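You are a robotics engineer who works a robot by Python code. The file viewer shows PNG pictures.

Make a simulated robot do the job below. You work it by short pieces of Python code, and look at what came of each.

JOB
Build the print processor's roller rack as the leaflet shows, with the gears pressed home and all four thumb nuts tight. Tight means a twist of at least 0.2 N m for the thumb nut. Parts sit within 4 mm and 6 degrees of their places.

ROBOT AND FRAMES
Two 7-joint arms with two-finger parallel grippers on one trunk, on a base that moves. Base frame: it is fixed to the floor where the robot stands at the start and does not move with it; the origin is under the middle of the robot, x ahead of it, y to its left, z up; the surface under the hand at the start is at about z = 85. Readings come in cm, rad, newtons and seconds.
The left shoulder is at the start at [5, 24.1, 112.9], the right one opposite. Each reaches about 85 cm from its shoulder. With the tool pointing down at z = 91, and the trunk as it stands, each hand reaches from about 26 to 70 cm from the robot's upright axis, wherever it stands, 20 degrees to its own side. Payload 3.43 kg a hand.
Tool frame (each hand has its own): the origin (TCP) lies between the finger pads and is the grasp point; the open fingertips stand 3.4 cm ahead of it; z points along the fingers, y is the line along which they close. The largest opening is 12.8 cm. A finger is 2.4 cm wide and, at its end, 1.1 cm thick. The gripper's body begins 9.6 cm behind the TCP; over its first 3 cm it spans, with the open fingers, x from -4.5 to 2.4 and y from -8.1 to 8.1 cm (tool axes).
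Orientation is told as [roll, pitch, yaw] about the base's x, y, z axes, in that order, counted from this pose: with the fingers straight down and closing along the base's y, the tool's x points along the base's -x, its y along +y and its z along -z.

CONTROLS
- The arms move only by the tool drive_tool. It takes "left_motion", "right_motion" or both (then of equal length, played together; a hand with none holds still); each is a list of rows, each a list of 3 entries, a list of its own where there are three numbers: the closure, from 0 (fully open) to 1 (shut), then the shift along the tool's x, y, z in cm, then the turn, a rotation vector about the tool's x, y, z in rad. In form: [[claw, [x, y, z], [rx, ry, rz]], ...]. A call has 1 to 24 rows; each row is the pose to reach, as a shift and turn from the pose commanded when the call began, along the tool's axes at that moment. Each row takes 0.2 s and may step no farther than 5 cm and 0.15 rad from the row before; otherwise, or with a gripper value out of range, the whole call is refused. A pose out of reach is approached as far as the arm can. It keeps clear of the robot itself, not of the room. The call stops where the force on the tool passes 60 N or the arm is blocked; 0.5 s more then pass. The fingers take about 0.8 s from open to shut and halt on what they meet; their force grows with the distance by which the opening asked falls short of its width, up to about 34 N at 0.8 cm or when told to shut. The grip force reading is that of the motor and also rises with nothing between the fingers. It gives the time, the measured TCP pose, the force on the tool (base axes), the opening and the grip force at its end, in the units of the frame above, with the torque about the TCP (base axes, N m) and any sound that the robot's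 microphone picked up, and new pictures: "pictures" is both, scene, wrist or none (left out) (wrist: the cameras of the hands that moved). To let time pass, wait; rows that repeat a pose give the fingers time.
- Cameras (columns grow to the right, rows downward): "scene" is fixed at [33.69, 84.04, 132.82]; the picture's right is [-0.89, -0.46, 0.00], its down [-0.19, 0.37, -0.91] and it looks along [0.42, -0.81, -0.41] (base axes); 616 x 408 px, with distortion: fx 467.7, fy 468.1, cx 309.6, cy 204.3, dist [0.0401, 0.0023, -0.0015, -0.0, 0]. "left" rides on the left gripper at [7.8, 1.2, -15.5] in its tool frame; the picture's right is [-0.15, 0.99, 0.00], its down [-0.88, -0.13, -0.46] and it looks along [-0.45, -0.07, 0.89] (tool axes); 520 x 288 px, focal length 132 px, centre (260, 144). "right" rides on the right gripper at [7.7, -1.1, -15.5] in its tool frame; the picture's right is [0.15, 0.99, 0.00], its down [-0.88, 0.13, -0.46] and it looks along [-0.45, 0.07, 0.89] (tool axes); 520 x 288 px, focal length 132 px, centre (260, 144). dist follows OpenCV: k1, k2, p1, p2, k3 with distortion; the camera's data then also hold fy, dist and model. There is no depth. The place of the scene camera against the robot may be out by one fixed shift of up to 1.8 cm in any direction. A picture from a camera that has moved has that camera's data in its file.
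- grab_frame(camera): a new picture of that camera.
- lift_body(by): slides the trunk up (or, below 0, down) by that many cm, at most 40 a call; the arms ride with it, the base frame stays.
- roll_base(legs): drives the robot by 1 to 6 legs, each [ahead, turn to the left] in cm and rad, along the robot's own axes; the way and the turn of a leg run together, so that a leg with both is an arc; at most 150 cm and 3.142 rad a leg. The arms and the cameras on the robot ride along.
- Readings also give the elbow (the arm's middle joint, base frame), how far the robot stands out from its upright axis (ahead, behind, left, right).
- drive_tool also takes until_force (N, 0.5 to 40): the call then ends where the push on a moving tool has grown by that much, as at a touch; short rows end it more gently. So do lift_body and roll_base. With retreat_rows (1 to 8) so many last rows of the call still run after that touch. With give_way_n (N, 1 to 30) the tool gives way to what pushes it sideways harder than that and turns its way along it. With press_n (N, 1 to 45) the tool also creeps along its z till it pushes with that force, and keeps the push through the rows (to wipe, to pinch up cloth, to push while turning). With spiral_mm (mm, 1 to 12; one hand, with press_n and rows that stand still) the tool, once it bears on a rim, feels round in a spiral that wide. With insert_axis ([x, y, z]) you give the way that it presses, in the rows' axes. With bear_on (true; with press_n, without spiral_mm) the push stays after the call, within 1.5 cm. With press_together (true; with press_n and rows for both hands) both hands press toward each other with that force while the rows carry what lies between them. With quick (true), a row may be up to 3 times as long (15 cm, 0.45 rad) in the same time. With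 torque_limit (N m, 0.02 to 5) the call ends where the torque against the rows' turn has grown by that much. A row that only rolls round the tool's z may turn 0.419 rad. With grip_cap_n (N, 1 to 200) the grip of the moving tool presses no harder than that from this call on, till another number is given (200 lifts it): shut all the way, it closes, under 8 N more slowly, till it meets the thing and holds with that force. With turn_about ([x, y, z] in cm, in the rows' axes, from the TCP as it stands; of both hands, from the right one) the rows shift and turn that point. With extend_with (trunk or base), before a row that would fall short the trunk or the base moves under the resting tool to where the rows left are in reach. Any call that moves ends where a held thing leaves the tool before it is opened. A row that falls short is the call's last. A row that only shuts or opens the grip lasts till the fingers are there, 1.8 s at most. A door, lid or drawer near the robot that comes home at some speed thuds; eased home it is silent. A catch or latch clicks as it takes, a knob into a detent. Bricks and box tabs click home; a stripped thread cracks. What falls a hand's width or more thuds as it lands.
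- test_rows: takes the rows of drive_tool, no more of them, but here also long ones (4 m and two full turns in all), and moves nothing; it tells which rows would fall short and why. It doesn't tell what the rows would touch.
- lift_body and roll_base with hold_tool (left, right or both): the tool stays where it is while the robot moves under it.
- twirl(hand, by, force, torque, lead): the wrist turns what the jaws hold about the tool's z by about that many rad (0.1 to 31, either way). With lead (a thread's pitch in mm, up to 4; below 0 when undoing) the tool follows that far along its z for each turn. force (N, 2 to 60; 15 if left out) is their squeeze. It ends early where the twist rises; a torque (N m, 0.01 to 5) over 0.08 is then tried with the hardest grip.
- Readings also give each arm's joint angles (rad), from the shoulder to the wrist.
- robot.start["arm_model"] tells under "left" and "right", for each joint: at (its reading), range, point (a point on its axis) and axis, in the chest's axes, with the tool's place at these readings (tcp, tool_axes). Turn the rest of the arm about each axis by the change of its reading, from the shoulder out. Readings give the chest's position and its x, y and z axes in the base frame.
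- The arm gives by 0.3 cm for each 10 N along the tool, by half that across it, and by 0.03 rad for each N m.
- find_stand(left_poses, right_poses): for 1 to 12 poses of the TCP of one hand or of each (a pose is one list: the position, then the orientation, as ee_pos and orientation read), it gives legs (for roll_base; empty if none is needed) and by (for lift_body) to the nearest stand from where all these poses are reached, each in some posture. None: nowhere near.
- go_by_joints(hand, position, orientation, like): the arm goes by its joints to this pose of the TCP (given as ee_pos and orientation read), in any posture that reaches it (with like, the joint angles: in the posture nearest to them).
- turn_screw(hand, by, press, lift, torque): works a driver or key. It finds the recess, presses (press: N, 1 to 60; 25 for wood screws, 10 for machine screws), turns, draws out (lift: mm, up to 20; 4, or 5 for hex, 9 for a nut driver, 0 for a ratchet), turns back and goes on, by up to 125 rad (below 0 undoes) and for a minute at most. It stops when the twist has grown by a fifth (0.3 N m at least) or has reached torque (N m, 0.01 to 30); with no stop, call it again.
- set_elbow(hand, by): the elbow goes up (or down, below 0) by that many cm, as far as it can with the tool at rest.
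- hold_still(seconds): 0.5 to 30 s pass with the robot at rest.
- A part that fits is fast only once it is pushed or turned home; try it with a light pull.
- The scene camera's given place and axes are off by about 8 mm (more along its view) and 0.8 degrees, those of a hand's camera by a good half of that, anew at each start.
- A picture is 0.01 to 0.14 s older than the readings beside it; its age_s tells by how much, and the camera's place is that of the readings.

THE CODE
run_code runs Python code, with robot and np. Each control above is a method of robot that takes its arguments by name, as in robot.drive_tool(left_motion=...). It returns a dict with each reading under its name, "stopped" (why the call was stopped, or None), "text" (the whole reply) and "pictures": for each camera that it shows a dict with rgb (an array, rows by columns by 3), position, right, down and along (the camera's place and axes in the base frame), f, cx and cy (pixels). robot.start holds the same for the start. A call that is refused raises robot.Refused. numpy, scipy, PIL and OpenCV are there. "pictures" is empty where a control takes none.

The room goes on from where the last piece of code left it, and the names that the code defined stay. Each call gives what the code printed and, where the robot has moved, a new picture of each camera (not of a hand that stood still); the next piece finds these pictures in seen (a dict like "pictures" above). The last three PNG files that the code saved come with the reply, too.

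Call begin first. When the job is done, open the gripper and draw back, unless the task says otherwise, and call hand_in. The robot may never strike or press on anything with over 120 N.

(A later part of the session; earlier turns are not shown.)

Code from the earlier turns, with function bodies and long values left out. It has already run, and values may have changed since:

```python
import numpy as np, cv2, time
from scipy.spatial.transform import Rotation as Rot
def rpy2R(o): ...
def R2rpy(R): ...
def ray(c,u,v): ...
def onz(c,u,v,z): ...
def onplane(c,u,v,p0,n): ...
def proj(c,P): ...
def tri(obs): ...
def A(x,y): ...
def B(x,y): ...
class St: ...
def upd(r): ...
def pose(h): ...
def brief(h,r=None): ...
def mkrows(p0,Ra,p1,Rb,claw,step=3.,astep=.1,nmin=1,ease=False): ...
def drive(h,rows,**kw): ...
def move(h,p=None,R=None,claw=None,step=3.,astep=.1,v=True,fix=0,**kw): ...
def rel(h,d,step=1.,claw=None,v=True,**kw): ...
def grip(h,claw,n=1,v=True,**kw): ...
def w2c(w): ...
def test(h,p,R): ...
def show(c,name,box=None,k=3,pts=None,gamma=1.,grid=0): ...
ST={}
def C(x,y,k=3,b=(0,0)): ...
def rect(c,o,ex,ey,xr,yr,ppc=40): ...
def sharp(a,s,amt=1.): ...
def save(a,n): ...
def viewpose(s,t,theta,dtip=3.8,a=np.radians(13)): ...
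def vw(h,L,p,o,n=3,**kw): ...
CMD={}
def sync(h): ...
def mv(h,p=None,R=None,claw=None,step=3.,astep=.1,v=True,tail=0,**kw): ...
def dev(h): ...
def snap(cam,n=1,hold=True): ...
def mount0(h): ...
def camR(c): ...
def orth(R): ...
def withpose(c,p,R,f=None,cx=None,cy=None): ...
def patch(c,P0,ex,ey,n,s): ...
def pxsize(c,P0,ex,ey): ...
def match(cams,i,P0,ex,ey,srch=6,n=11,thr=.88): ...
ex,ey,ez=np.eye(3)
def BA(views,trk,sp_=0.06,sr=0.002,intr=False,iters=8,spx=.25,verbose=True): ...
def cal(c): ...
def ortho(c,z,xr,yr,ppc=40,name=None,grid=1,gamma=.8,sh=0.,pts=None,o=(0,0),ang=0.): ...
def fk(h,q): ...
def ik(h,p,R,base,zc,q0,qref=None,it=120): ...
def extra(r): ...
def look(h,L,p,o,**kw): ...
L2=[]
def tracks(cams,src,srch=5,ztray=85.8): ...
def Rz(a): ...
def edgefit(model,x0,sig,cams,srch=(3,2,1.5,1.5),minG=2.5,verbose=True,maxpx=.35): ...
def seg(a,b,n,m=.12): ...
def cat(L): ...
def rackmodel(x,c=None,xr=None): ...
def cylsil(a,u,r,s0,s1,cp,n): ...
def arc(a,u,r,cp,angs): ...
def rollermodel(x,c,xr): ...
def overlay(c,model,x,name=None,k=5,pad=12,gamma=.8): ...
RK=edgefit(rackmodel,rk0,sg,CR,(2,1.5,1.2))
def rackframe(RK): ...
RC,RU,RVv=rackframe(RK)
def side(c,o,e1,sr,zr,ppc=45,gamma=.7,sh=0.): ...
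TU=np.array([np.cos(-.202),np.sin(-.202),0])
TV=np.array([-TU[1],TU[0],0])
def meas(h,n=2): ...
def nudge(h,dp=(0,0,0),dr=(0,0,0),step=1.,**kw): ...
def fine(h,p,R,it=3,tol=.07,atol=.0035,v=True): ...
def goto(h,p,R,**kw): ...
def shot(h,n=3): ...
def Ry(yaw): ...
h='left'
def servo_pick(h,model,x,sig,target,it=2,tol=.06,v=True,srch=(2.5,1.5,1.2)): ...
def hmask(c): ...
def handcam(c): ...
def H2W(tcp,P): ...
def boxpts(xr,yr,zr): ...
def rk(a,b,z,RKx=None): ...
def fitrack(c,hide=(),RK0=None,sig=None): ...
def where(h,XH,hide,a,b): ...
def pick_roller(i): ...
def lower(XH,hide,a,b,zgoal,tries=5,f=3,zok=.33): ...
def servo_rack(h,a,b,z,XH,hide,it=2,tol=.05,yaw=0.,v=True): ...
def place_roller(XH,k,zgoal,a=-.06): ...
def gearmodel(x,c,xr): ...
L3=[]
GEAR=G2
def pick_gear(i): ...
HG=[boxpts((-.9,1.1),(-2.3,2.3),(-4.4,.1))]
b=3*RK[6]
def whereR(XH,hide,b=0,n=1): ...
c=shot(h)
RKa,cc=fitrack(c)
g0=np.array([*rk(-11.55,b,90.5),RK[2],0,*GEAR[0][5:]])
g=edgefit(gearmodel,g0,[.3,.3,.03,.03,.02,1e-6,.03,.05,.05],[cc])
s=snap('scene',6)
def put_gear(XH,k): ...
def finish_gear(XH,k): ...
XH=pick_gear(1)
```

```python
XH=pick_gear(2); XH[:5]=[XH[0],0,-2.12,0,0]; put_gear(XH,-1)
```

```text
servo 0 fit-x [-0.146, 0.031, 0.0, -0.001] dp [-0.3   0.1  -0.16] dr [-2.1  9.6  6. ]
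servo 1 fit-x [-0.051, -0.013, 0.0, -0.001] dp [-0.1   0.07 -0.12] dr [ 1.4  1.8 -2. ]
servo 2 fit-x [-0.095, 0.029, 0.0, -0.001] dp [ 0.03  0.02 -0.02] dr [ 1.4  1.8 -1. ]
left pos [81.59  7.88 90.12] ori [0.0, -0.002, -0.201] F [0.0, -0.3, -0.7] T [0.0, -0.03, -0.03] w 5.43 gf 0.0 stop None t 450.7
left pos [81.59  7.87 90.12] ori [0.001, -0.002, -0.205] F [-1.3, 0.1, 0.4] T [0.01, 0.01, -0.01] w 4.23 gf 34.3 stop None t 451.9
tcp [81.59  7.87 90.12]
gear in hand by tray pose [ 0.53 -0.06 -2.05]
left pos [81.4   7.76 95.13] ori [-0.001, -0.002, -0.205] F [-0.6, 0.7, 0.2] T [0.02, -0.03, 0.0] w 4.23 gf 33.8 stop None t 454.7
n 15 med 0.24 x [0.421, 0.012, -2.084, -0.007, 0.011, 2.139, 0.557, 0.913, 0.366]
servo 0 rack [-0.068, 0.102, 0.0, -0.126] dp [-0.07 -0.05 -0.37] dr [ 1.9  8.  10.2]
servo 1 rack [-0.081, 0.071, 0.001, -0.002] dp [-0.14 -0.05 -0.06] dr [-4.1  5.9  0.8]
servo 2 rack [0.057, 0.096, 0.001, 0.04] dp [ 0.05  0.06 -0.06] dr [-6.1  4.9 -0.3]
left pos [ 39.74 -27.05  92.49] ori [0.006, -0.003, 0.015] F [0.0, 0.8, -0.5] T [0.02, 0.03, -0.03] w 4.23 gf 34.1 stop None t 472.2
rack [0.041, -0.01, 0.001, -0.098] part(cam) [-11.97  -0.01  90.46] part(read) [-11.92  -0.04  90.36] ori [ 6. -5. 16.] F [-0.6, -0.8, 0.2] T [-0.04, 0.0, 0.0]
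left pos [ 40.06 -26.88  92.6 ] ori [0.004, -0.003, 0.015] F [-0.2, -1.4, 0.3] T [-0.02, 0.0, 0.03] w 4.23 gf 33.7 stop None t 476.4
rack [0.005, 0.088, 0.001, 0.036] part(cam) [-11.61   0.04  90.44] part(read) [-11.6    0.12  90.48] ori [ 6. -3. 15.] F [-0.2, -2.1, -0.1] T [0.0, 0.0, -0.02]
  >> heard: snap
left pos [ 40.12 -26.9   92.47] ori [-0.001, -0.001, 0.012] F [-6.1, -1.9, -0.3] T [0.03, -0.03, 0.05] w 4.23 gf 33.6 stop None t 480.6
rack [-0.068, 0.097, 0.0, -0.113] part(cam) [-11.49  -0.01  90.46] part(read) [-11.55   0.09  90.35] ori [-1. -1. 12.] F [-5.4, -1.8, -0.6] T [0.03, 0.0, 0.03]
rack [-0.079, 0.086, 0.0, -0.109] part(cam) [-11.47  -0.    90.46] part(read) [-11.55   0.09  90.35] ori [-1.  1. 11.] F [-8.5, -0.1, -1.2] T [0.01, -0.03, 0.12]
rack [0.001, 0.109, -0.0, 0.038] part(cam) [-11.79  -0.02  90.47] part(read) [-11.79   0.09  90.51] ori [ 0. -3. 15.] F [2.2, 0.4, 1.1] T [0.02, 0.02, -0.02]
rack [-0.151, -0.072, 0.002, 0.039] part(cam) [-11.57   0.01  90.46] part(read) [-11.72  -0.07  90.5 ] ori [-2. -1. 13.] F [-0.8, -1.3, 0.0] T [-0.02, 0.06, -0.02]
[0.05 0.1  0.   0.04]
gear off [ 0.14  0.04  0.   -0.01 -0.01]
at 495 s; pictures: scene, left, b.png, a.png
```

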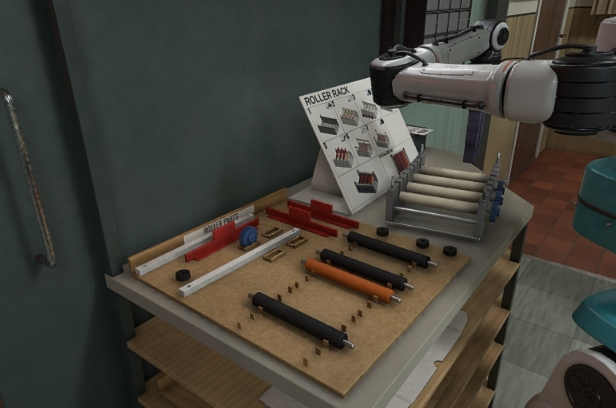

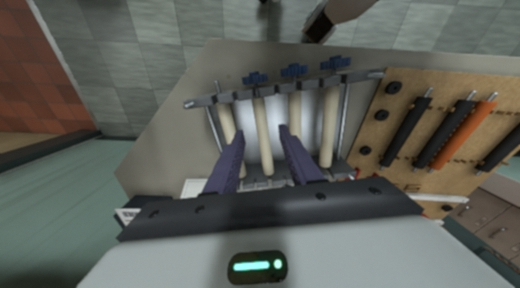

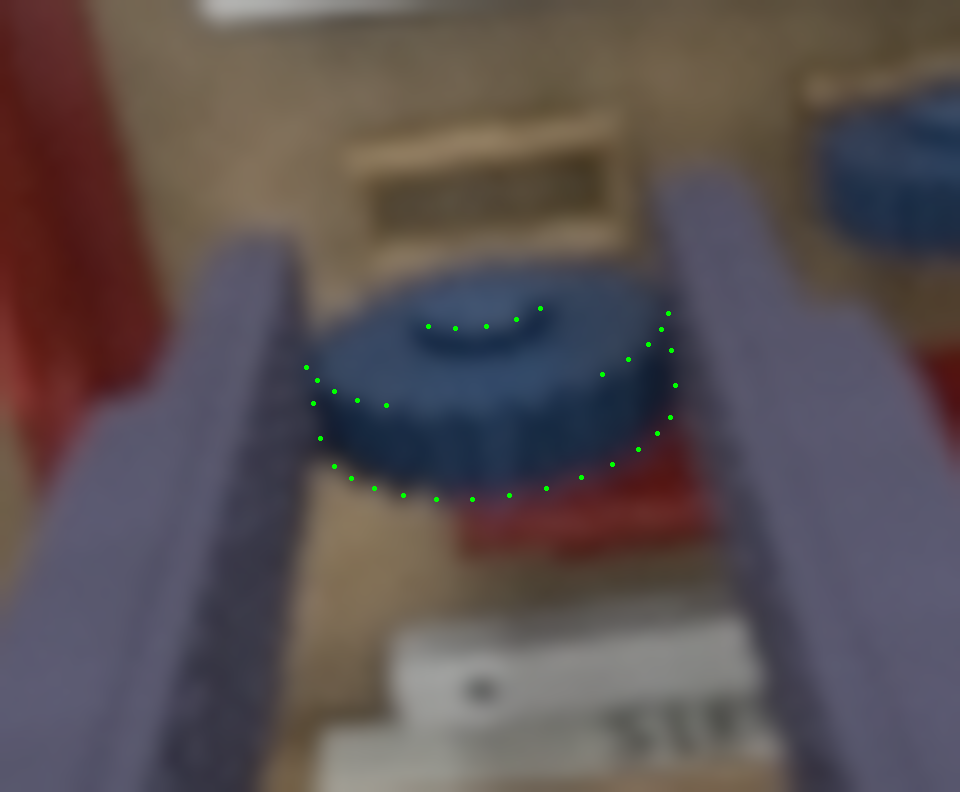

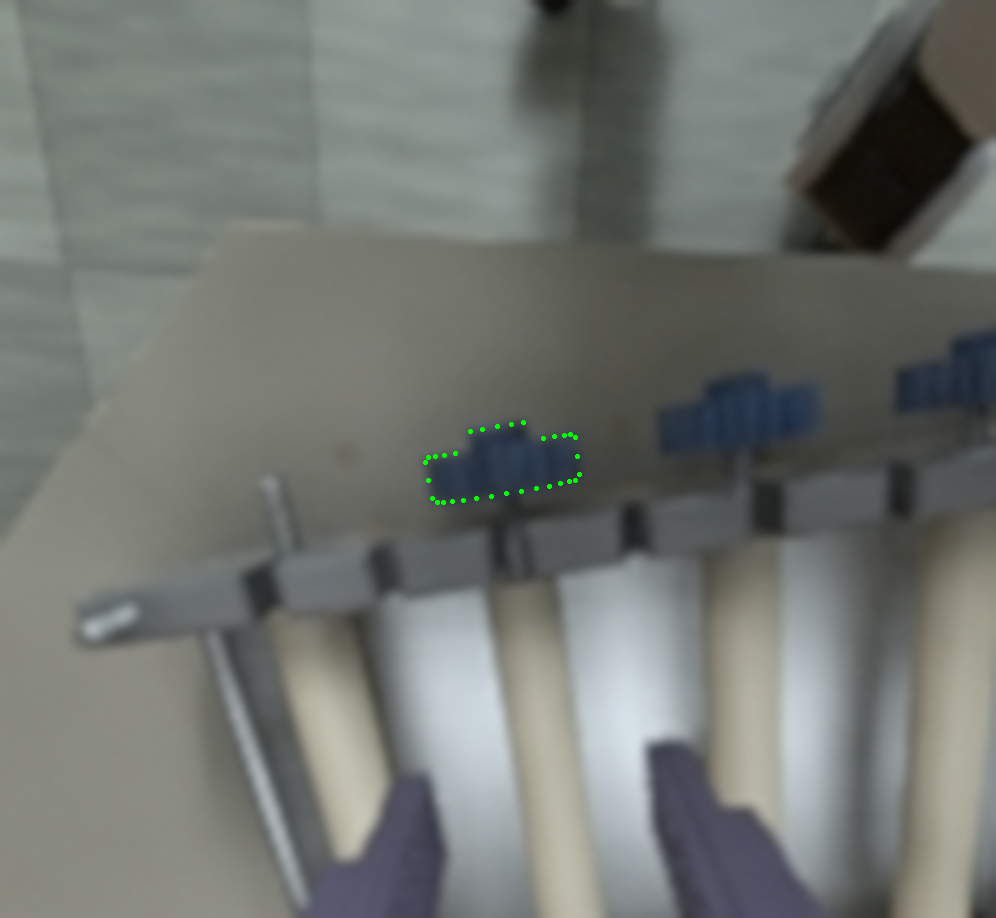

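```python
XH=pick_gear(3); XH[:5]=[XH[0],0,-2.1,0,0]; put_gear(XH,-3)
```

```text
servo 0 fit-x [-0.08, 0.007, 0.0, -0.0] dp [-0.38  0.1  -0.28] dr [-6.4  8.5  9. ]
servo 1 fit-x [-0.119, -0.014, 0.0, -0.001] dp [0.   0.05 0.01] dr [5.5 1.9 0. ]
left pos [83.02 14.59 90.18] ori [-0.005, -0.002, -0.202] F [-0.4, 0.6, 0.0] T [0.01, 0.02, -0.02] w 5.45 gf 0.0 stop None t 505.9
left pos [83.02 14.59 90.19] ori [-0.005, -0.002, -0.202] F [0.6, -0.3, 0.0] T [0.03, 0.01, 0.01] w 4.23 gf 34.0 stop None t 507.1
tcp [83.02 14.58 90.19]
gear in hand by tray pose [ 0.48  0.07 -2.09]
left pos [83.   14.74 95.21] ori [-0.003, -0.003, -0.202] F [-0.4, -1.0, -0.4] T [0.02, 0.03, 0.01] w 4.23 gf 33.8 stop None t 510.0
n 15 med 0.41 x [0.391, -0.014, -2.118, 0.014, -0.0, 2.146, 0.583, 0.965, 0.398]
servo 0 rack [0.0, 0.049, -0.0, 0.005] dp [-0.01 -0.08 -0.36] dr [4.  4.  7.6]
servo 1 rack [0.078, 0.042, 0.0, 0.026] dp [-0.04  0.02 -0.13] dr [4.  4.  7.9]
servo 2 rack [0.028, 0.127, 0.001, -0.023] dp [ 0.05  0.08 -0.04] dr [-2.   1.  -0.9]
  >> stopped in row 20 (left hand): the force on the tool changed by as much as was asked; the commanded pose now lies on the row's line, as far along as the tool got
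left pos [ 39.62 -33.54  92.61] ori [0.002, -0.003, 0.016] F [-0.6, 0.0, 3.4] T [0.02, -0.05, -0.05] w 4.23 gf 33.7 stop stopped in row 20 (left hand): the force on the tool changed by as much as was asked; the commanded pose now lies on the row's line, as far along as the tool got t 527.8
rack [0.008, 0.021, 0.001, 0.001] part(cam) [-12.2    0.06  90.51] part(read) [-12.18   0.07  90.51] ori [ 1. -5. 16.] F [1.0, -1.5, 4.5] T [-0.02, -0.04, 0.02]
Traceback (most recent call last):
  File "code46", line 2, in <module>
    XH=pick_gear(3); XH[:5]=[XH[0],0,-2.1,0,0]; put_gear(XH,-3)
                                                ~~~~~~~~^^^^^^^
  File "code44", line 12, in put_gear
    if d[0]<-12.05: raise RuntimeError('not in the bore')
                    ^^^^^^^^^^^^^^^^^^^^^^^^^^^^^^^^^^^^^
RuntimeError: not in the bore
at 529 s; pictures: scene, left, a.png, b.png
```

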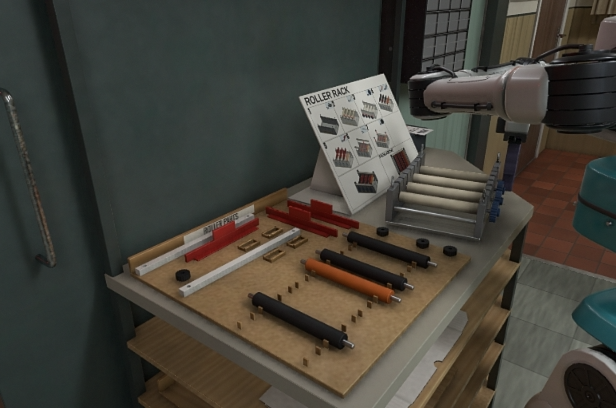

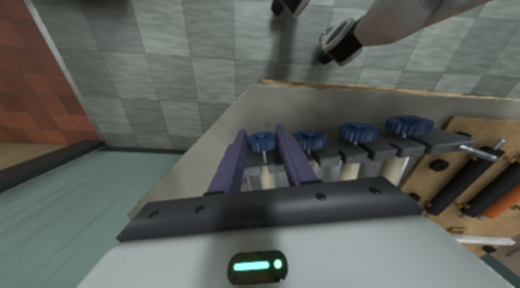

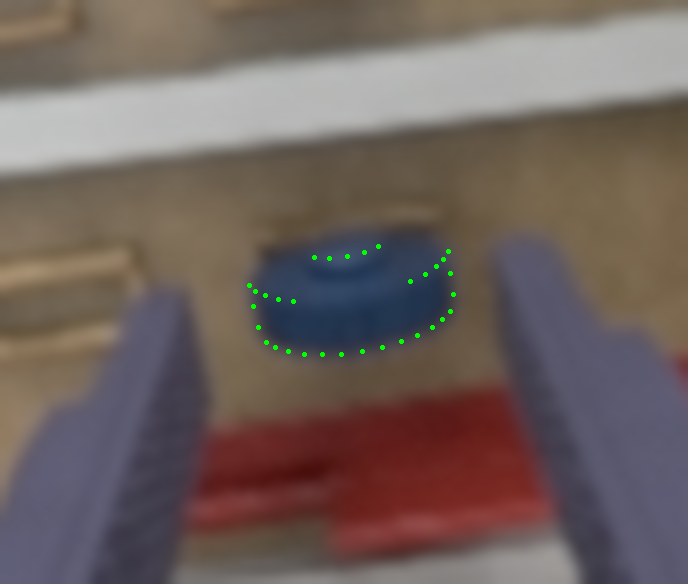

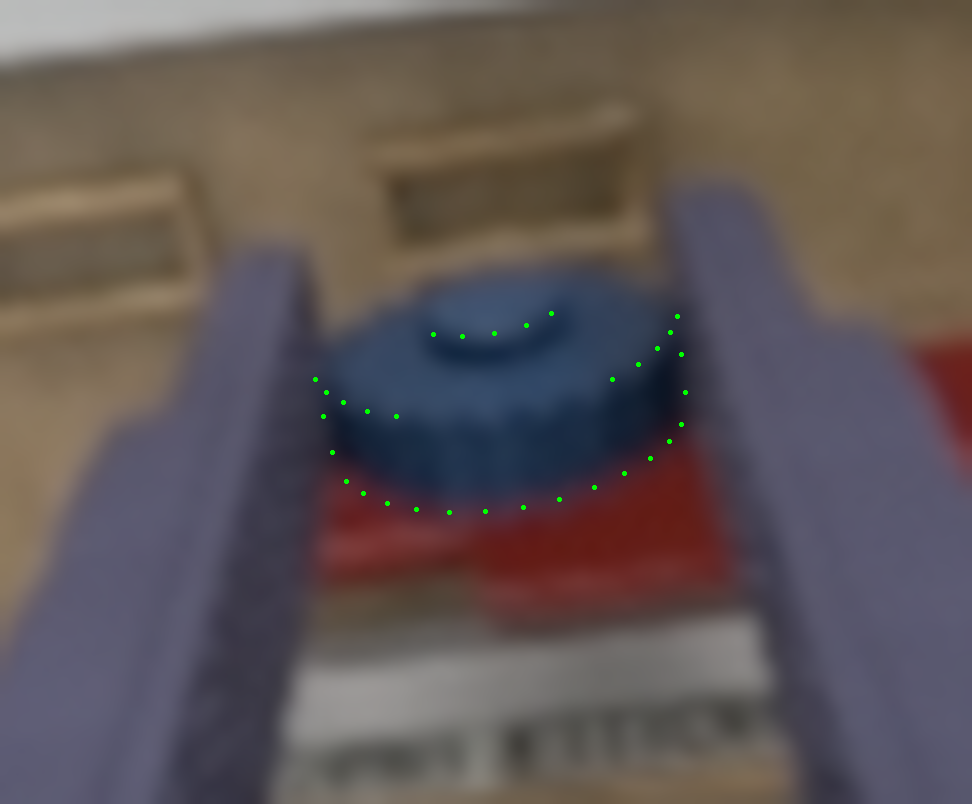

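```python
b=-3*RK[6]
nudge(h,(0,-.03,.14)); c,d=whereR(XH,HG,b)
for i in range(4):
    r=nudge(h,RU*.5,step=.035,until_force=7,v=True); snapd='snap' in r['text']
    c,d=whereR(XH,HG,b)
    if snapd or np.linalg.norm(ST[h+'_wrist_force'])>6: break
if snapd: finish_gear(XH,-3)
```

```text
rack [0.005, 0.033, 0.002, -0.017] part(cam) [-12.2    0.05  90.54] part(read) [-12.18   0.06  90.52] ori [ 3.  0. 17.] F [-0.3, -0.7, -0.2] T [0.0, -0.01, 0.0]
left pos [ 39.96 -33.51  92.72] ori [0.003, 0.0, 0.017] F [-0.2, -0.2, 0.1] T [-0.03, -0.01, 0.0] w 4.23 gf 34.2 stop None t 533.3
rack [-0.029, 0.009, 0.001, 0.076] part(cam) [-11.83   0.07  90.52] part(read) [-11.85   0.07  90.6 ] ori [ 3.  0. 17.] F [-0.2, -1.0, 1.6] T [0.02, -0.03, -0.01]
  >> heard: snap
left pos [ 40.28 -33.65  92.65] ori [0.003, 0.0, 0.015] F [-2.7, -0.5, 0.7] T [0.01, -0.05, -0.04] w 4.23 gf 34.0 stop None t 537.5
rack [-0.079, 0.008, 0.001, 0.019] part(cam) [-11.45  -0.06  90.53] part(read) [-11.52  -0.07  90.55] ori [ 3.  0. 15.] F [-3.2, -0.2, 0.4] T [-0.03, -0.06, -0.03]
rack [0.037, -0.012, -0.001, 0.02] part(cam) [-11.48   0.04  90.57] part(read) [-11.45   0.03  90.59] ori [1. 2. 9.] F [-7.3, -1.2, 1.4] T [-0.03, -0.08, -0.04]
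rack [-0.09, 0.037, -0.0, -0.024] part(cam) [-11.76   0.05  90.54] part(read) [-11.85   0.1   90.52] ori [ 3.  2. 15.] F [2.9, -1.9, 0.6] T [-0.02, 0.02, -0.06]
rack [-0.052, -0.06, -0.001, -0.063] part(cam) [-11.62   0.02  90.54] part(read) [-11.69  -0.02  90.48] ori [ 4.  2. 15.] F [-0.2, 0.5, -0.3] T [0.02, 0.02, 0.04]
[-0.   -0.06  0.    0.02]
gear off [ 0.09  0.01  0.    0.   -0.01]
at 553 s; pictures: scene, left, a.png
```

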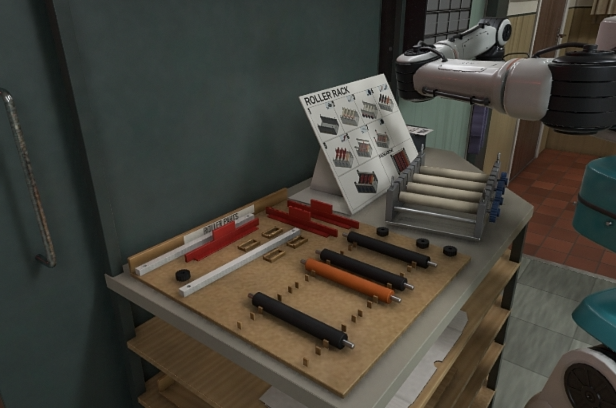

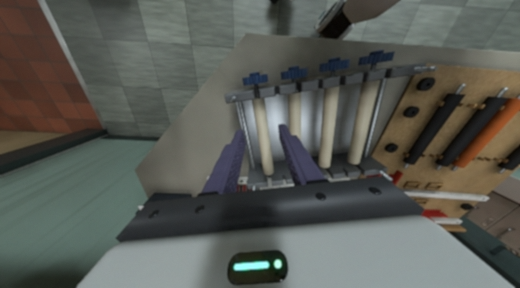

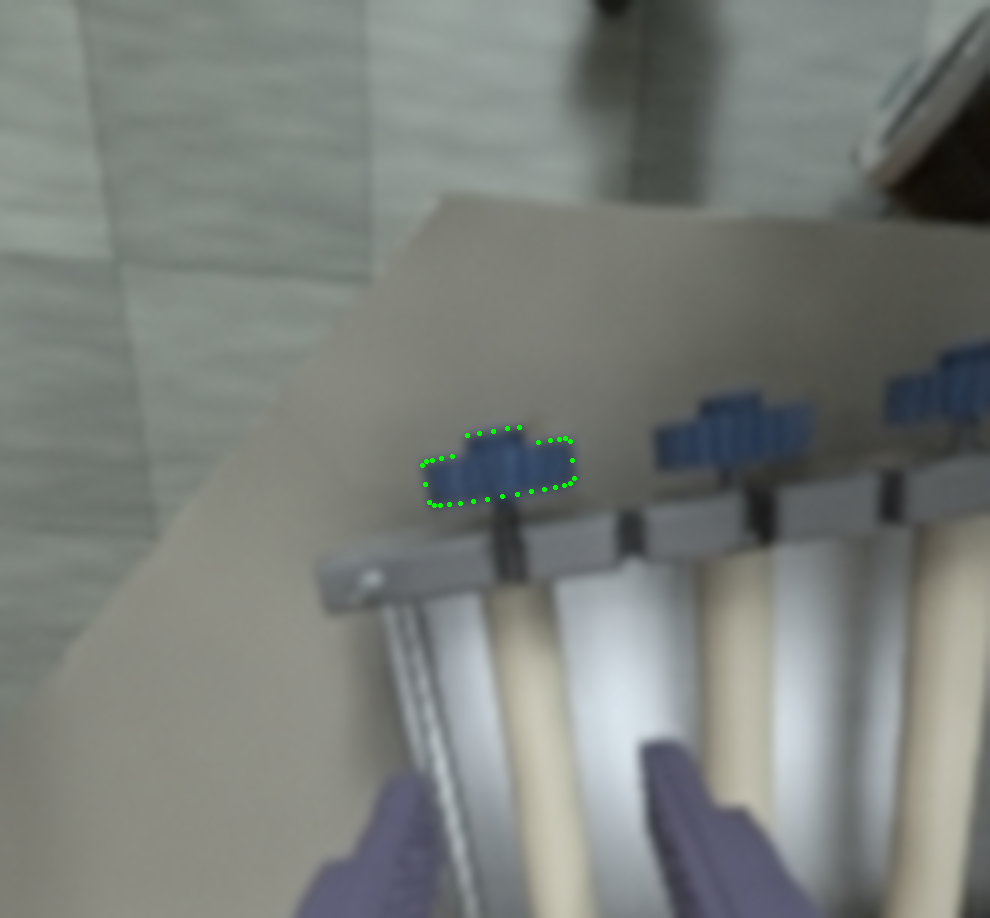

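```python
SGK=[.3,.3,.006,.2]+[1e-6]*6
HID=[boxpts((-8.8,8.8),(-1.4,1.4),(-3.8,-1)),boxpts((-10.6,10.5),(-.6,.6),(-3,-1.8))]
XH=pick_roller(3); place_roller(XH,-3,92.82,a=-.03)
```

```text
servo 0 fit-x [-0.033, -0.004, 0.0, 0.008] dp [ 0.22  0.12 -0.12] dr [-1.4 -1.8 10.6]
servo 1 fit-x [-0.005, 0.138, 0.0, 0.007] dp [ 0.09 -0.09  0.  ] dr [-1.4 -1.8  0.5]
left pos [59.91 19.02 89.69] ori [0.001, 0.002, -0.197] F [-0.1, 0.0, 0.7] T [-0.03, 0.0, 0.01] w 3.53 gf 0.1 stop None t 564.0
left pos [59.9  18.98 89.68] ori [-0.001, 0.002, -0.197] F [0.9, -0.1, -1.4] T [-0.03, 0.0, 0.03] w 2.35 gf 27.2 stop None t 565.4
n 26 med 0.08 x [0.033, -0.017, -2.409, -0.002, 0.003, 1.132, 8.562, 0.215, 1.813, 1.671]
servo 0 rack [-0.039, -0.09, 0.001, -0.064] dp [-0.07 -0.01 -0.15] dr [-2.   3.   5.3]
servo 1 rack [-0.05, -0.053, -0.0, 0.014] dp [ 0.12  0.01 -0.01] dr [-2.  -0.  -4.2]
servo 2 rack [-0.054, -0.004, -0.003, 0.055] dp [-0.03 -0.09  0.07] dr [-2.  -0.  -7.1]
servo 3 rack [-0.019, 0.086, -0.001, 0.044] dp [ 0.1  -0.01  0.1 ] dr [-3.   1.5  4.6]
  >> stopped in row 5 (left hand): the force on the tool changed by as much as was asked; the commanded pose now lies on the row's line, as far along as the tool got
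rack [-0.031, 0.012, -0.003, 0.006] part [-0.06 -0.02 94.85] dr [-0.9 -5.   4.2] F [0.1, -0.1, -1.9] T [-0.01, 0.01, 0.0]
  >> stopped in row 12 (left hand): the force on the tool changed by as much as was asked; the commanded pose now lies on the row's line, as far along as the tool got
rack [-0.02, 0.032, -0.003, 0.03] part [ 0.04 -0.04 92.89] dr [-0.9 -5.   2.3] F [0.1, 1.1, 0.7] T [0.0, 0.0, 0.03]
left pos [ 52.18 -33.47 102.33] ori [0.001, 0.005, 0.011] F [-0.7, 0.2, 0.4] T [0.01, -0.03, -0.01] w 3.54 gf 0.1 stop None t 589.7
at 591 s; pictures: scene, left, a.png, b.png
```

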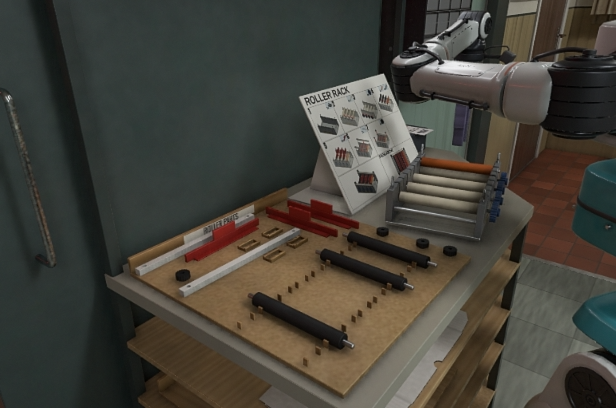

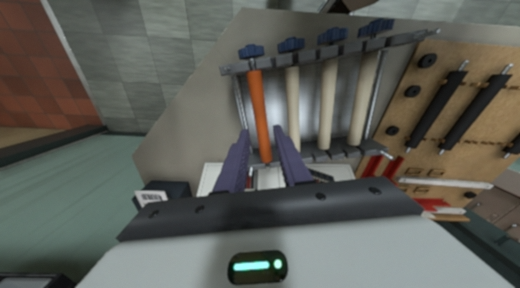

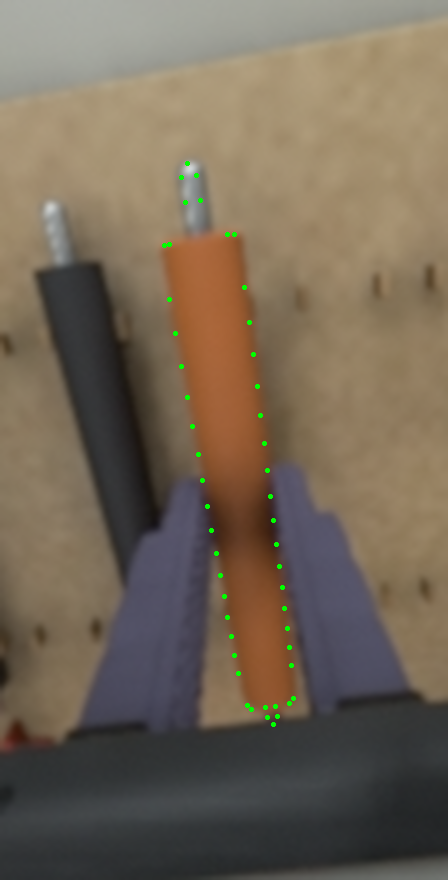

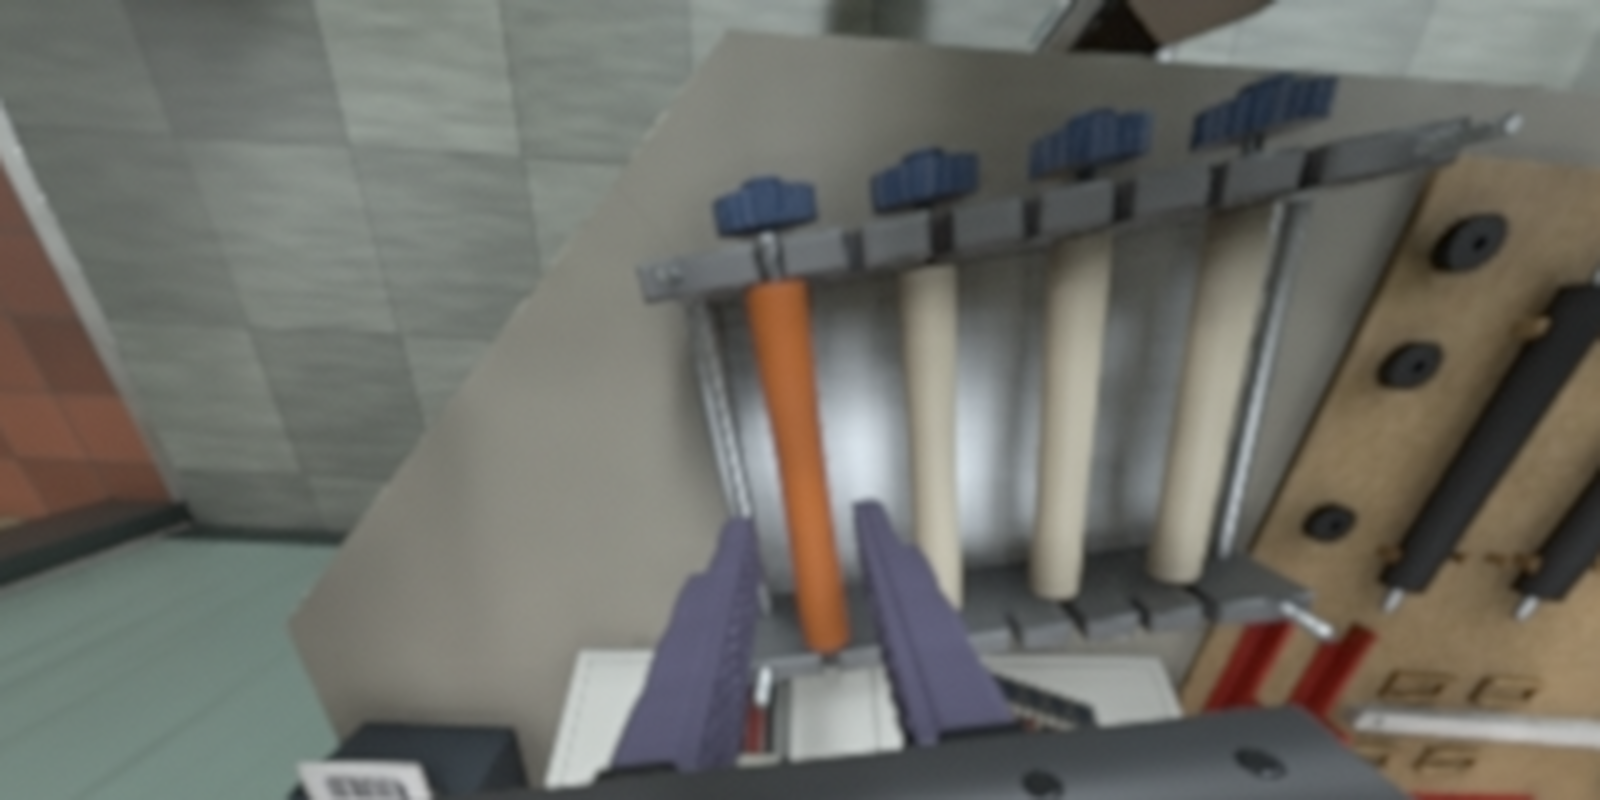

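```python
XH=pick_roller(6); place_roller(XH,-1,92.82,a=0.)
```

```text
servo 0 fit-x [-0.074, 0.123, 0.0, 0.002] dp [-0.03  0.1  -0.1 ] dr [2.5 2.1 0.8]
servo 1 fit-x [-0.002, 0.037, 0.0, -0.0] dp [-0.    0.01 -0.06] dr [ 2.6  2.5 -1.3]
left pos [62.72 32.55 89.55] ori [-0.002, -0.003, -0.199] F [0.0, 0.0, -0.2] T [0.01, 0.01, -0.01] w 3.54 gf 0.0 stop None t 602.0
left pos [62.71 32.55 89.55] ori [-0.004, -0.002, -0.199] F [-3.2, -1.3, -0.4] T [0.0, -0.03, -0.01] w 2.31 gf 25.1 stop None t 603.1
n 25 med 0.06 x [0.061, 0.038, -2.426, 0.002, -0.0, 1.135, 8.564, 0.196, 1.798, 1.746]
servo 0 rack [-0.033, 0.009, -0.001, -0.124] dp [-0.17  0.06 -0.11] dr [ 2.   3.  -6.9]
servo 1 rack [-0.071, 0.036, -0.003, -0.04] dp [-0.03 -0.   -0.04] dr [2.  4.  0.6]
  >> stopped in row 9 (left hand): the force on the tool changed by as much as was asked; the commanded pose now lies on the row's line, as far along as the tool got
rack [-0.101, 0.109, -0.002, -0.041] part [-0.03  0.03 94.01] dr [1.9 6.  1.6] F [0.6, 0.2, -2.0] T [-0.03, -0.02, 0.02]
  >> stopped in row 8 (left hand): the force on the tool changed by as much as was asked; the commanded pose now lies on the row's line, as far along as the tool got
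rack [-0.081, -0.001, -0.002, -0.078] part [-0.04  0.04 92.97] dr [ 4.9  5.1 -0.6] F [1.1, 0.5, -2.0] T [-0.01, 0.02, -0.04]
left pos [ 52.01 -26.94 102.41] ori [-0.005, -0.003, 0.011] F [-0.2, 1.0, -0.2] T [0.01, 0.05, -0.03] w 3.53 gf 0.1 stop None t 625.9
at 627 s; pictures: scene, left, a.png, b.png
```

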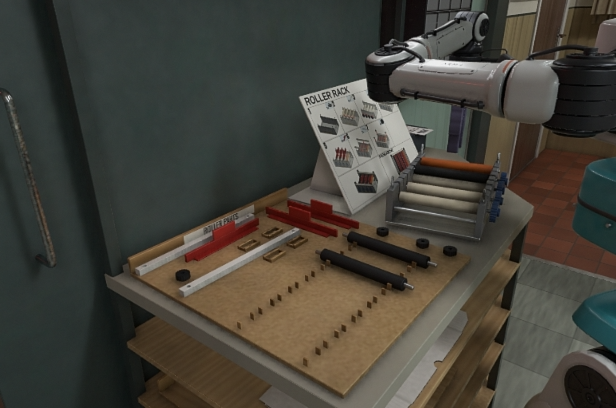

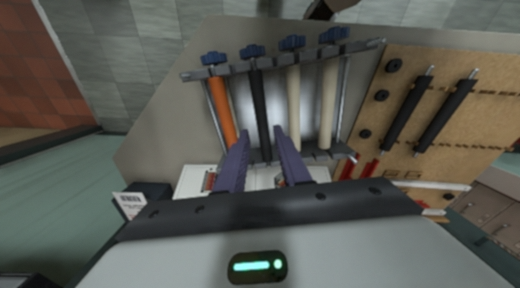

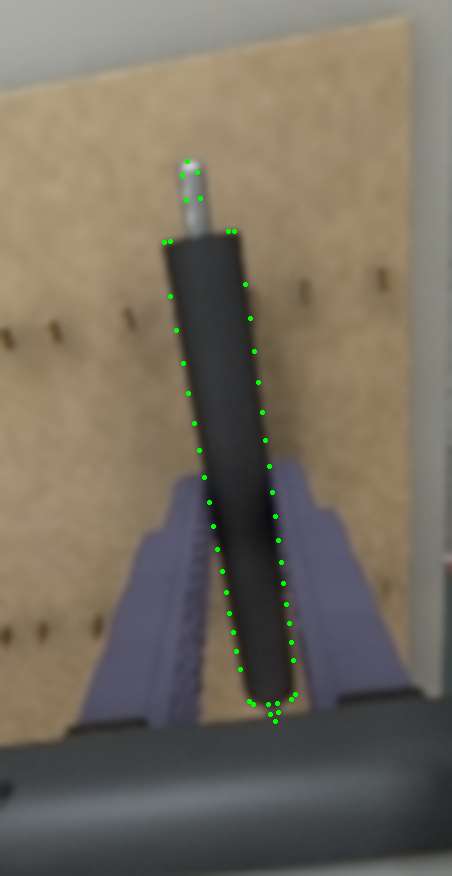

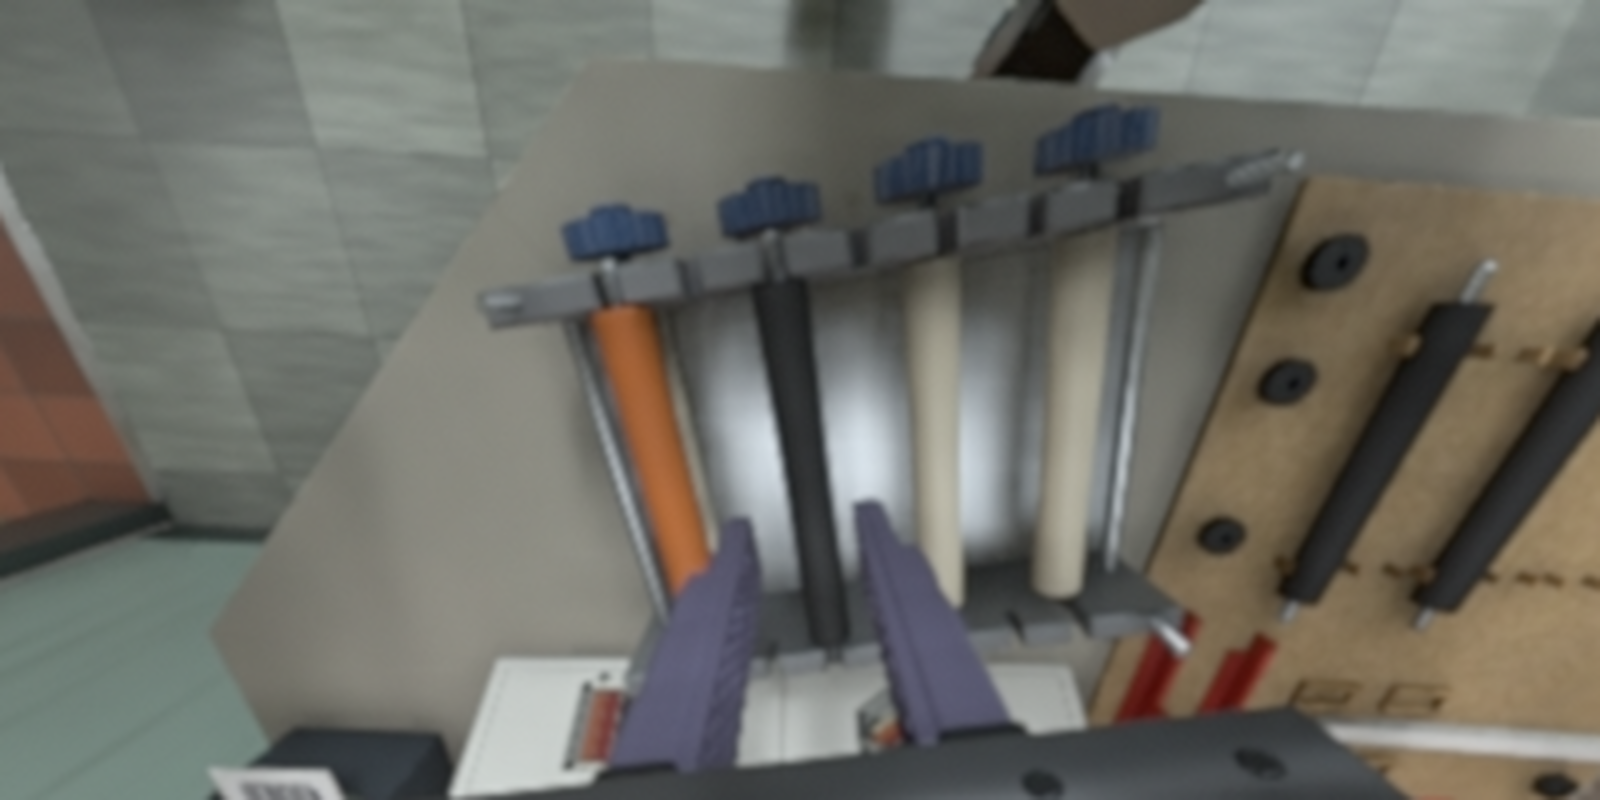

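```python
XH=pick_roller(2); place_roller(XH,1,92.82,a=0.)
print(ST['left_joint angles'])
XH=pick_roller(0); place_roller(XH,3,92.82,a=0.)
```

```text
servo 0 fit-x [-0.047, 0.103, 0.0, -0.001] dp [-0.29 -0.02 -0.23] dr [-7.2 -0.1  4.1]
servo 1 fit-x [0.022, 0.068, 0.0, -0.001] dp [0.04 0.14 0.03] dr [-7.3 -0.5  4.4]
left pos [58.97 14.36 89.75] ori [-0.001, -0.001, -0.205] F [-0.4, 0.4, 0.1] T [0.05, -0.01, -0.02] w 3.53 gf 0.1 stop None t 637.0
left pos [58.89 14.3  89.73] ori [0.002, -0.002, -0.2] F [0.9, 0.2, -0.5] T [-0.01, 0.0, 0.03] w 2.32 gf 26.3 stop None t 638.4
n 26 med 0.04 x [0.12, 0.047, -2.438, 0.001, 0.004, 1.132, 8.544, 0.206, 1.787, 1.708]
servo 0 rack [0.044, 0.04, 0.002, -0.103] dp [-0.31  0.02 -0.16] dr [-2.9 -5.   3.6]
servo 1 rack [0.017, 0.086, 0.001, -0.035] dp [-0.09  0.   -0.05] dr [-2.9 -5.   3.1]
servo 2 rack [-0.023, 0.034, -0.0, -0.024] dp [-0.    0.08 -0.07] dr [-2.9 -5.   2.3]
servo 3 rack [-0.044, 0.164, 0.0, 0.044] dp [ 0.03 -0.04  0.02] dr [-2.9 -5.   1.9]
  >> stopped in row 13 (left hand): the force on the tool changed by as much as was asked; the commanded pose now lies on the row's line, as far along as the tool got
rack [-0.06, 0.043, 0.001, 0.062] part [-0.02  0.06 93.46] dr [ 2.   2.  -1.2] F [-1.2, -2.7, -2.4] T [-0.07, -0.06, 0.02]
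  >> stopped in row 4 (left hand): the force on the tool changed by as much as was asked; the commanded pose now lies on the row's line, as far along as the tool got
rack [0.015, 0.009, 0.002, -0.12] part [-0.01  0.07 93.1 ] dr [-1.   3.  -2.7] F [0.8, -1.8, -0.1] T [-0.07, 0.01, 0.07]
left pos [ 51.73 -20.21 102.73] ori [0.001, -0.003, 0.017] F [0.4, 0.2, -0.6] T [-0.01, -0.01, 0.0] w 3.52 gf 0.0 stop None t 661.8
[1.492, 0.67, -1.269, 1.876, 1.588, -1.833, 1.99]
servo 0 fit-x [-0.033, 0.123, 0.0, -0.001] dp [ 0.03  0.21 -0.13] dr [0.6 2.9 2. ]
servo 1 fit-x [-0.034, 0.129, 0.0, -0.002] dp [ 0.   -0.08  0.  ] dr [0.6 2.9 1.1]
left pos [57.23  5.75 89.34] ori [0.0, -0.002, -0.205] F [-0.2, 0.1, -0.1] T [0.01, 0.01, -0.01] w 3.52 gf 0.0 stop None t 671.4
left pos [57.02  5.65 89.52] ori [-0.009, -0.003, -0.206] F [-1.1, -2.7, -0.2] T [-0.02, -0.02, -0.01] w 2.33 gf 26.2 stop None t 672.5
n 26 med 0.05 x [0.152, 0.029, -2.426, 0.005, -0.0, 1.14, 8.55, 0.217, 1.811, 1.73]
servo 0 rack [-0.03, 0.039, 0.003, -0.164] dp [ 0.17 -0.07 -0.13] dr [3.9 5.  4. ]
servo 1 rack [-0.033, -0.035, -0.001, 0.062] dp [-0.04  0.05 -0.02] dr [-2.   2.  -6.2]
servo 2 rack [-0.037, -0.061, -0.001, -0.056] dp [ 0.04 -0.11 -0.06] dr [-2.   1.  -5.7]
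servo 3 rack [-0.073, 0.125, -0.001, -0.088] dp [-0.03  0.01  0.04] dr [-2.   1.   4.2]
  >> stopped in row 10 (left hand): the force on the tool changed by as much as was asked; the commanded pose now lies on the row's line, as far along as the tool got
rack [-0.031, -0.021, 0.002, -0.024] part [ 0.09 -0.11 93.85] dr [-0.1  6.   3. ] F [-0.6, 0.4, -0.2] T [0.02, -0.06, 0.06]
rack [0.006, -0.027, -0.001, -0.011] part [ 0.12  0.03 92.79] dr [ 3.  -1.  -2.7] F [1.1, -1.3, 3.1] T [-0.04, -0.02, 0.09]
left pos [ 51.94 -13.63 102.08] ori [0.0, 0.001, 0.011] F [0.1, 0.1, -0.5] T [-0.01, -0.03, -0.01] w 3.51 gf 0.1 stop None t 694.9
at 696 s; pictures: scene, left, a.png, b.png
```

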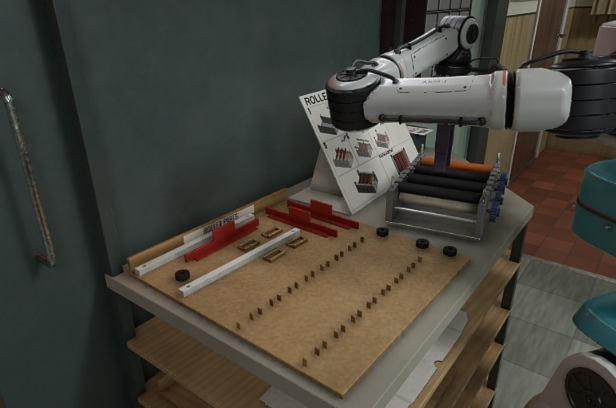

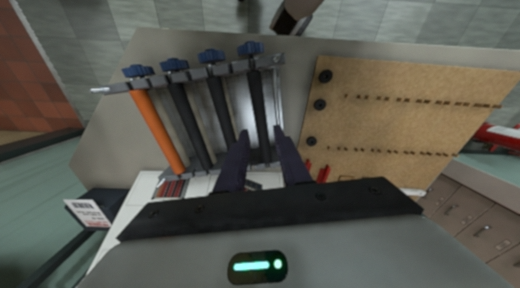

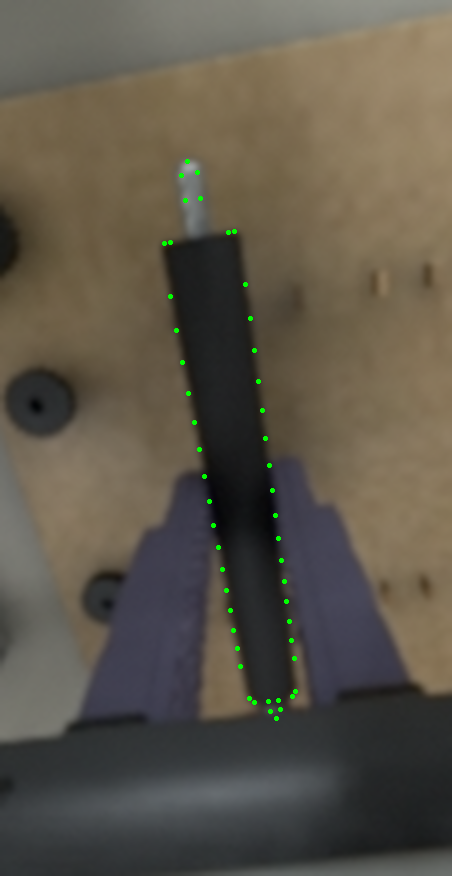

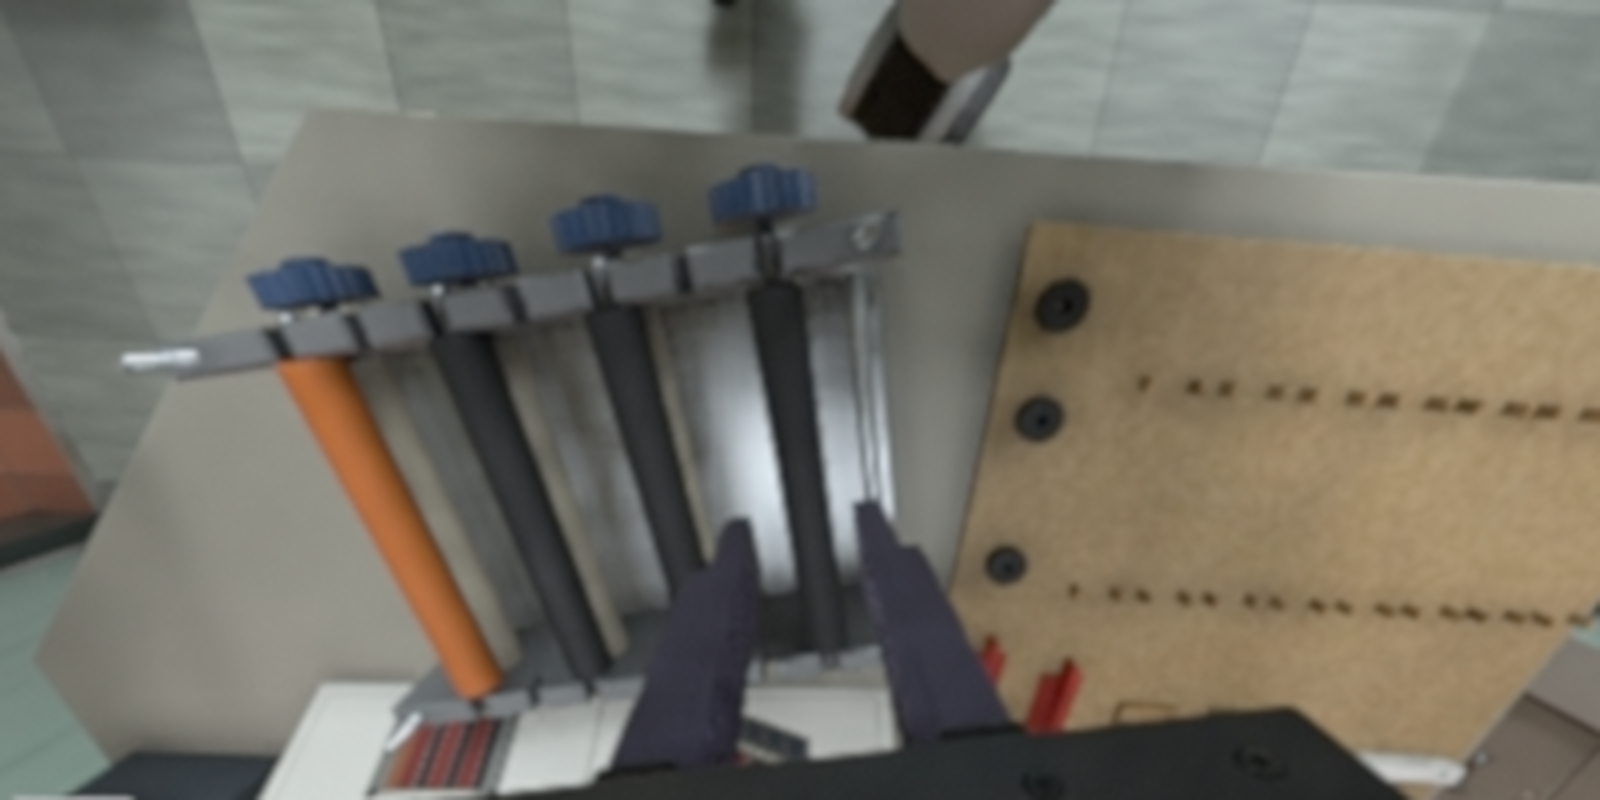

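```python
lib8=r'''
def occluded(P,cp,boxes,eps=.04):
    d=cp-P; d=d/np.linalg.norm(d,axis=1,keepdims=True); d[np.abs(d)<1e-9]=1e-9; occ=np.zeros(len(P),bool)
    for lo,hi in boxes:
        t0=(np.array(lo)+eps-P)/d; t1=(np.array(hi)-eps-P)/d; tn=np.minimum(t0,t1).max(1); tf=np.maximum(t0,t1).min(1); occ|=(tf>np.maximum(tn,0))
    return occ
def partR(x): return Rz(x[3])@Rot.from_euler('yx',[-x[4],x[5]]).as_matrix()
def guidegeo(x):
    L,t,hh,Lt,ht,Lf,wf,tf=x[6:]; S=[]
    for s in(-1,1):
        S.append(seg([-Lf,s*wf,tf/2],[Lf,s*wf,tf/2],14,.04))
        S.append(seg([-Lt,s*t,ht],[Lt,s*t,ht],5))
        S.append(seg([s*Lt,-t,ht],[s*Lt,t,ht],1)); S.append(seg([s*L,-t,hh],[s*L,t,hh],1))
        for q in(-1,1):
            S.append(seg([s*Lt,q*t,hh],[s*L,q*t,hh],6)); S.append(seg([s*Lf,q*t,tf/2],[s*Lf,q*wf,tf/2],2,.35))
            S.append(seg([s*L,q*t,0],[s*L,q*t,hh],2,.3)); S.append(seg([s*Lt,q*t,hh],[s*Lt,q*t,ht],2,.3)); S.append(seg([s*Lf,q*t,0],[s*L,q*t,0],2,.35))
    return cat(S),[([-L,-t,0],[L,t,hh]),([-Lt,-t,0],[Lt,t,ht]),([-Lf,-wf,0],[Lf,wf,tf/2])]
def boxmodel(geo):
    def m(x,c,xr):
        (P,T),B=geo(x); (Pr,_),Br=geo(xr); Rr=partR(xr); keep=~occluded(Pr,Rr.T@(c['position']-xr[:3]),Br); R=partR(x)
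        return P[keep]@R.T+x[:3],T[keep]@R.T
    return m
guidemodel=boxmodel(guidegeo)
def bargeo(x):
    L,w,hh=x[6:9]; S=[]
    for s in(-1,1):
        S.append(seg([-L,s*w,hh],[L,s*w,hh],20,.03)); S.append(seg([-L,s*w,0],[L,s*w,0],20,.03))
        S.append(seg([s*L,-w,hh],[s*L,w,hh],3,.25)); S.append(seg([s*L,-w,0],[s*L,w,0],3,.25))
    return cat(S),[([-L,-w,0],[L,w,hh])]
barmodel=boxmodel(bargeo)
'''
open('lib8.py','w').write(lib8); exec(lib8)
goto(h,[58,0,103],Ry(-.1),claw=0.)
L5=[]
for p,o in [([72,2,99],[0,0,-.2]),([80,4,98],[0,0,-.2]),([87,18,97],[0,0,-.2]),([85,24,97],[0,0,-1.77]),([84,12,97],[0,0,-1.77]),([76,0,99],[0,0,-1.77])]:
    look('left',L5,p,o)
CG=[cal(c) for c in L5+L3+L2[8:]]
GU=[]
for u,v,yw in [(75.6,11.7,-.21),(77.1,17.5,-.205),(83.95,32.7,-.202+np.pi/2+.02)]:
    p=TU*u+TV*v; x0=np.array([p[0],p[1],86.0,yw,0,0,9.8,.3,1.65,2.9,3.9,8.2,1.5,.3])
    GU.append(edgefit(guidemodel,x0,[.5,.5,.1,.03,1e-6,1e-6,.3,.1,.3,.3,.4,.3,.2,1e-6],CG,(3,2,1.5,1.2)))
save(np.array(overlay(CG[0],guidemodel,GU[0],None,8,pad=20)),'a.png'); overlay(CG[4],guidemodel,GU[2],'b.png',8,pad=25); show(L5[3],'c.png',k=3)
```

```text
0 [72, 2, 99] [0, 0, -0.2] [ 0.26 -0.12  0.18] [ 1.98  4.7  -2.  ] None [1.262, 1.349, -1.108, 1.709, 1.531, -1.742, 0.915] 119.58
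1 [80, 4, 98] [0, 0, -0.2] [-0.11  0.14  0.11] [-0.18  4.12 -4.  ] None [1.276, 1.25, -1.101, 1.354, 1.443, -1.738, 0.648] 119.58
2 [87, 18, 97] [0, 0, -0.2] [ 0.31  0.27 -0.32] [-0.96  5.3  -1.99] None [1.272, 1.279, -1.065, 0.862, 1.365, -1.686, 0.126] 119.58
3 [85, 24, 97] [0, 0, -1.77] [ 0.09  0.29 -0.33] [-0.97 10.4   0.98] None [1.152, 1.452, -1.03, 0.969, 1.464, -1.655, -1.496] 119.58
4 [84, 12, 97] [0, 0, -1.77] [ 0.19 -0.01 -0.39] [-0.97 10.4   0.98] None [1.182, 1.292, -1.004, 1.126, 1.398, -1.705, -1.201] 119.58
5 [76, 0, 99] [0, 0, -1.77] [-0.1   0.2  -0.27] [-1.16  9.42 -0.01] None [1.246, 1.218, -1.047, 1.506, 1.452, -1.782, -0.747] 119.2
n 628 med 0.24 x [76.244, -4.122, 85.696, -0.199, 0.0, 0.0, 10.051, 0.021, 1.86, 2.925, 3.976, 8.673, 1.128, 0.3]
n 835 med 0.23 x [78.965, 1.403, 85.664, -0.196, 0.0, 0.0, 10.064, 0.001, 1.869, 2.939, 3.969, 8.681, 1.179, 0.3]
n 787 med 0.21 x [89.102, 15.163, 85.931, 1.394, 0.0, 0.0, 10.093, 0.321, 1.446, 2.928, 3.591, 8.586, 1.552, 0.3]
at 714 s; pictures: scene, left, a.png, b.png, c.png
```

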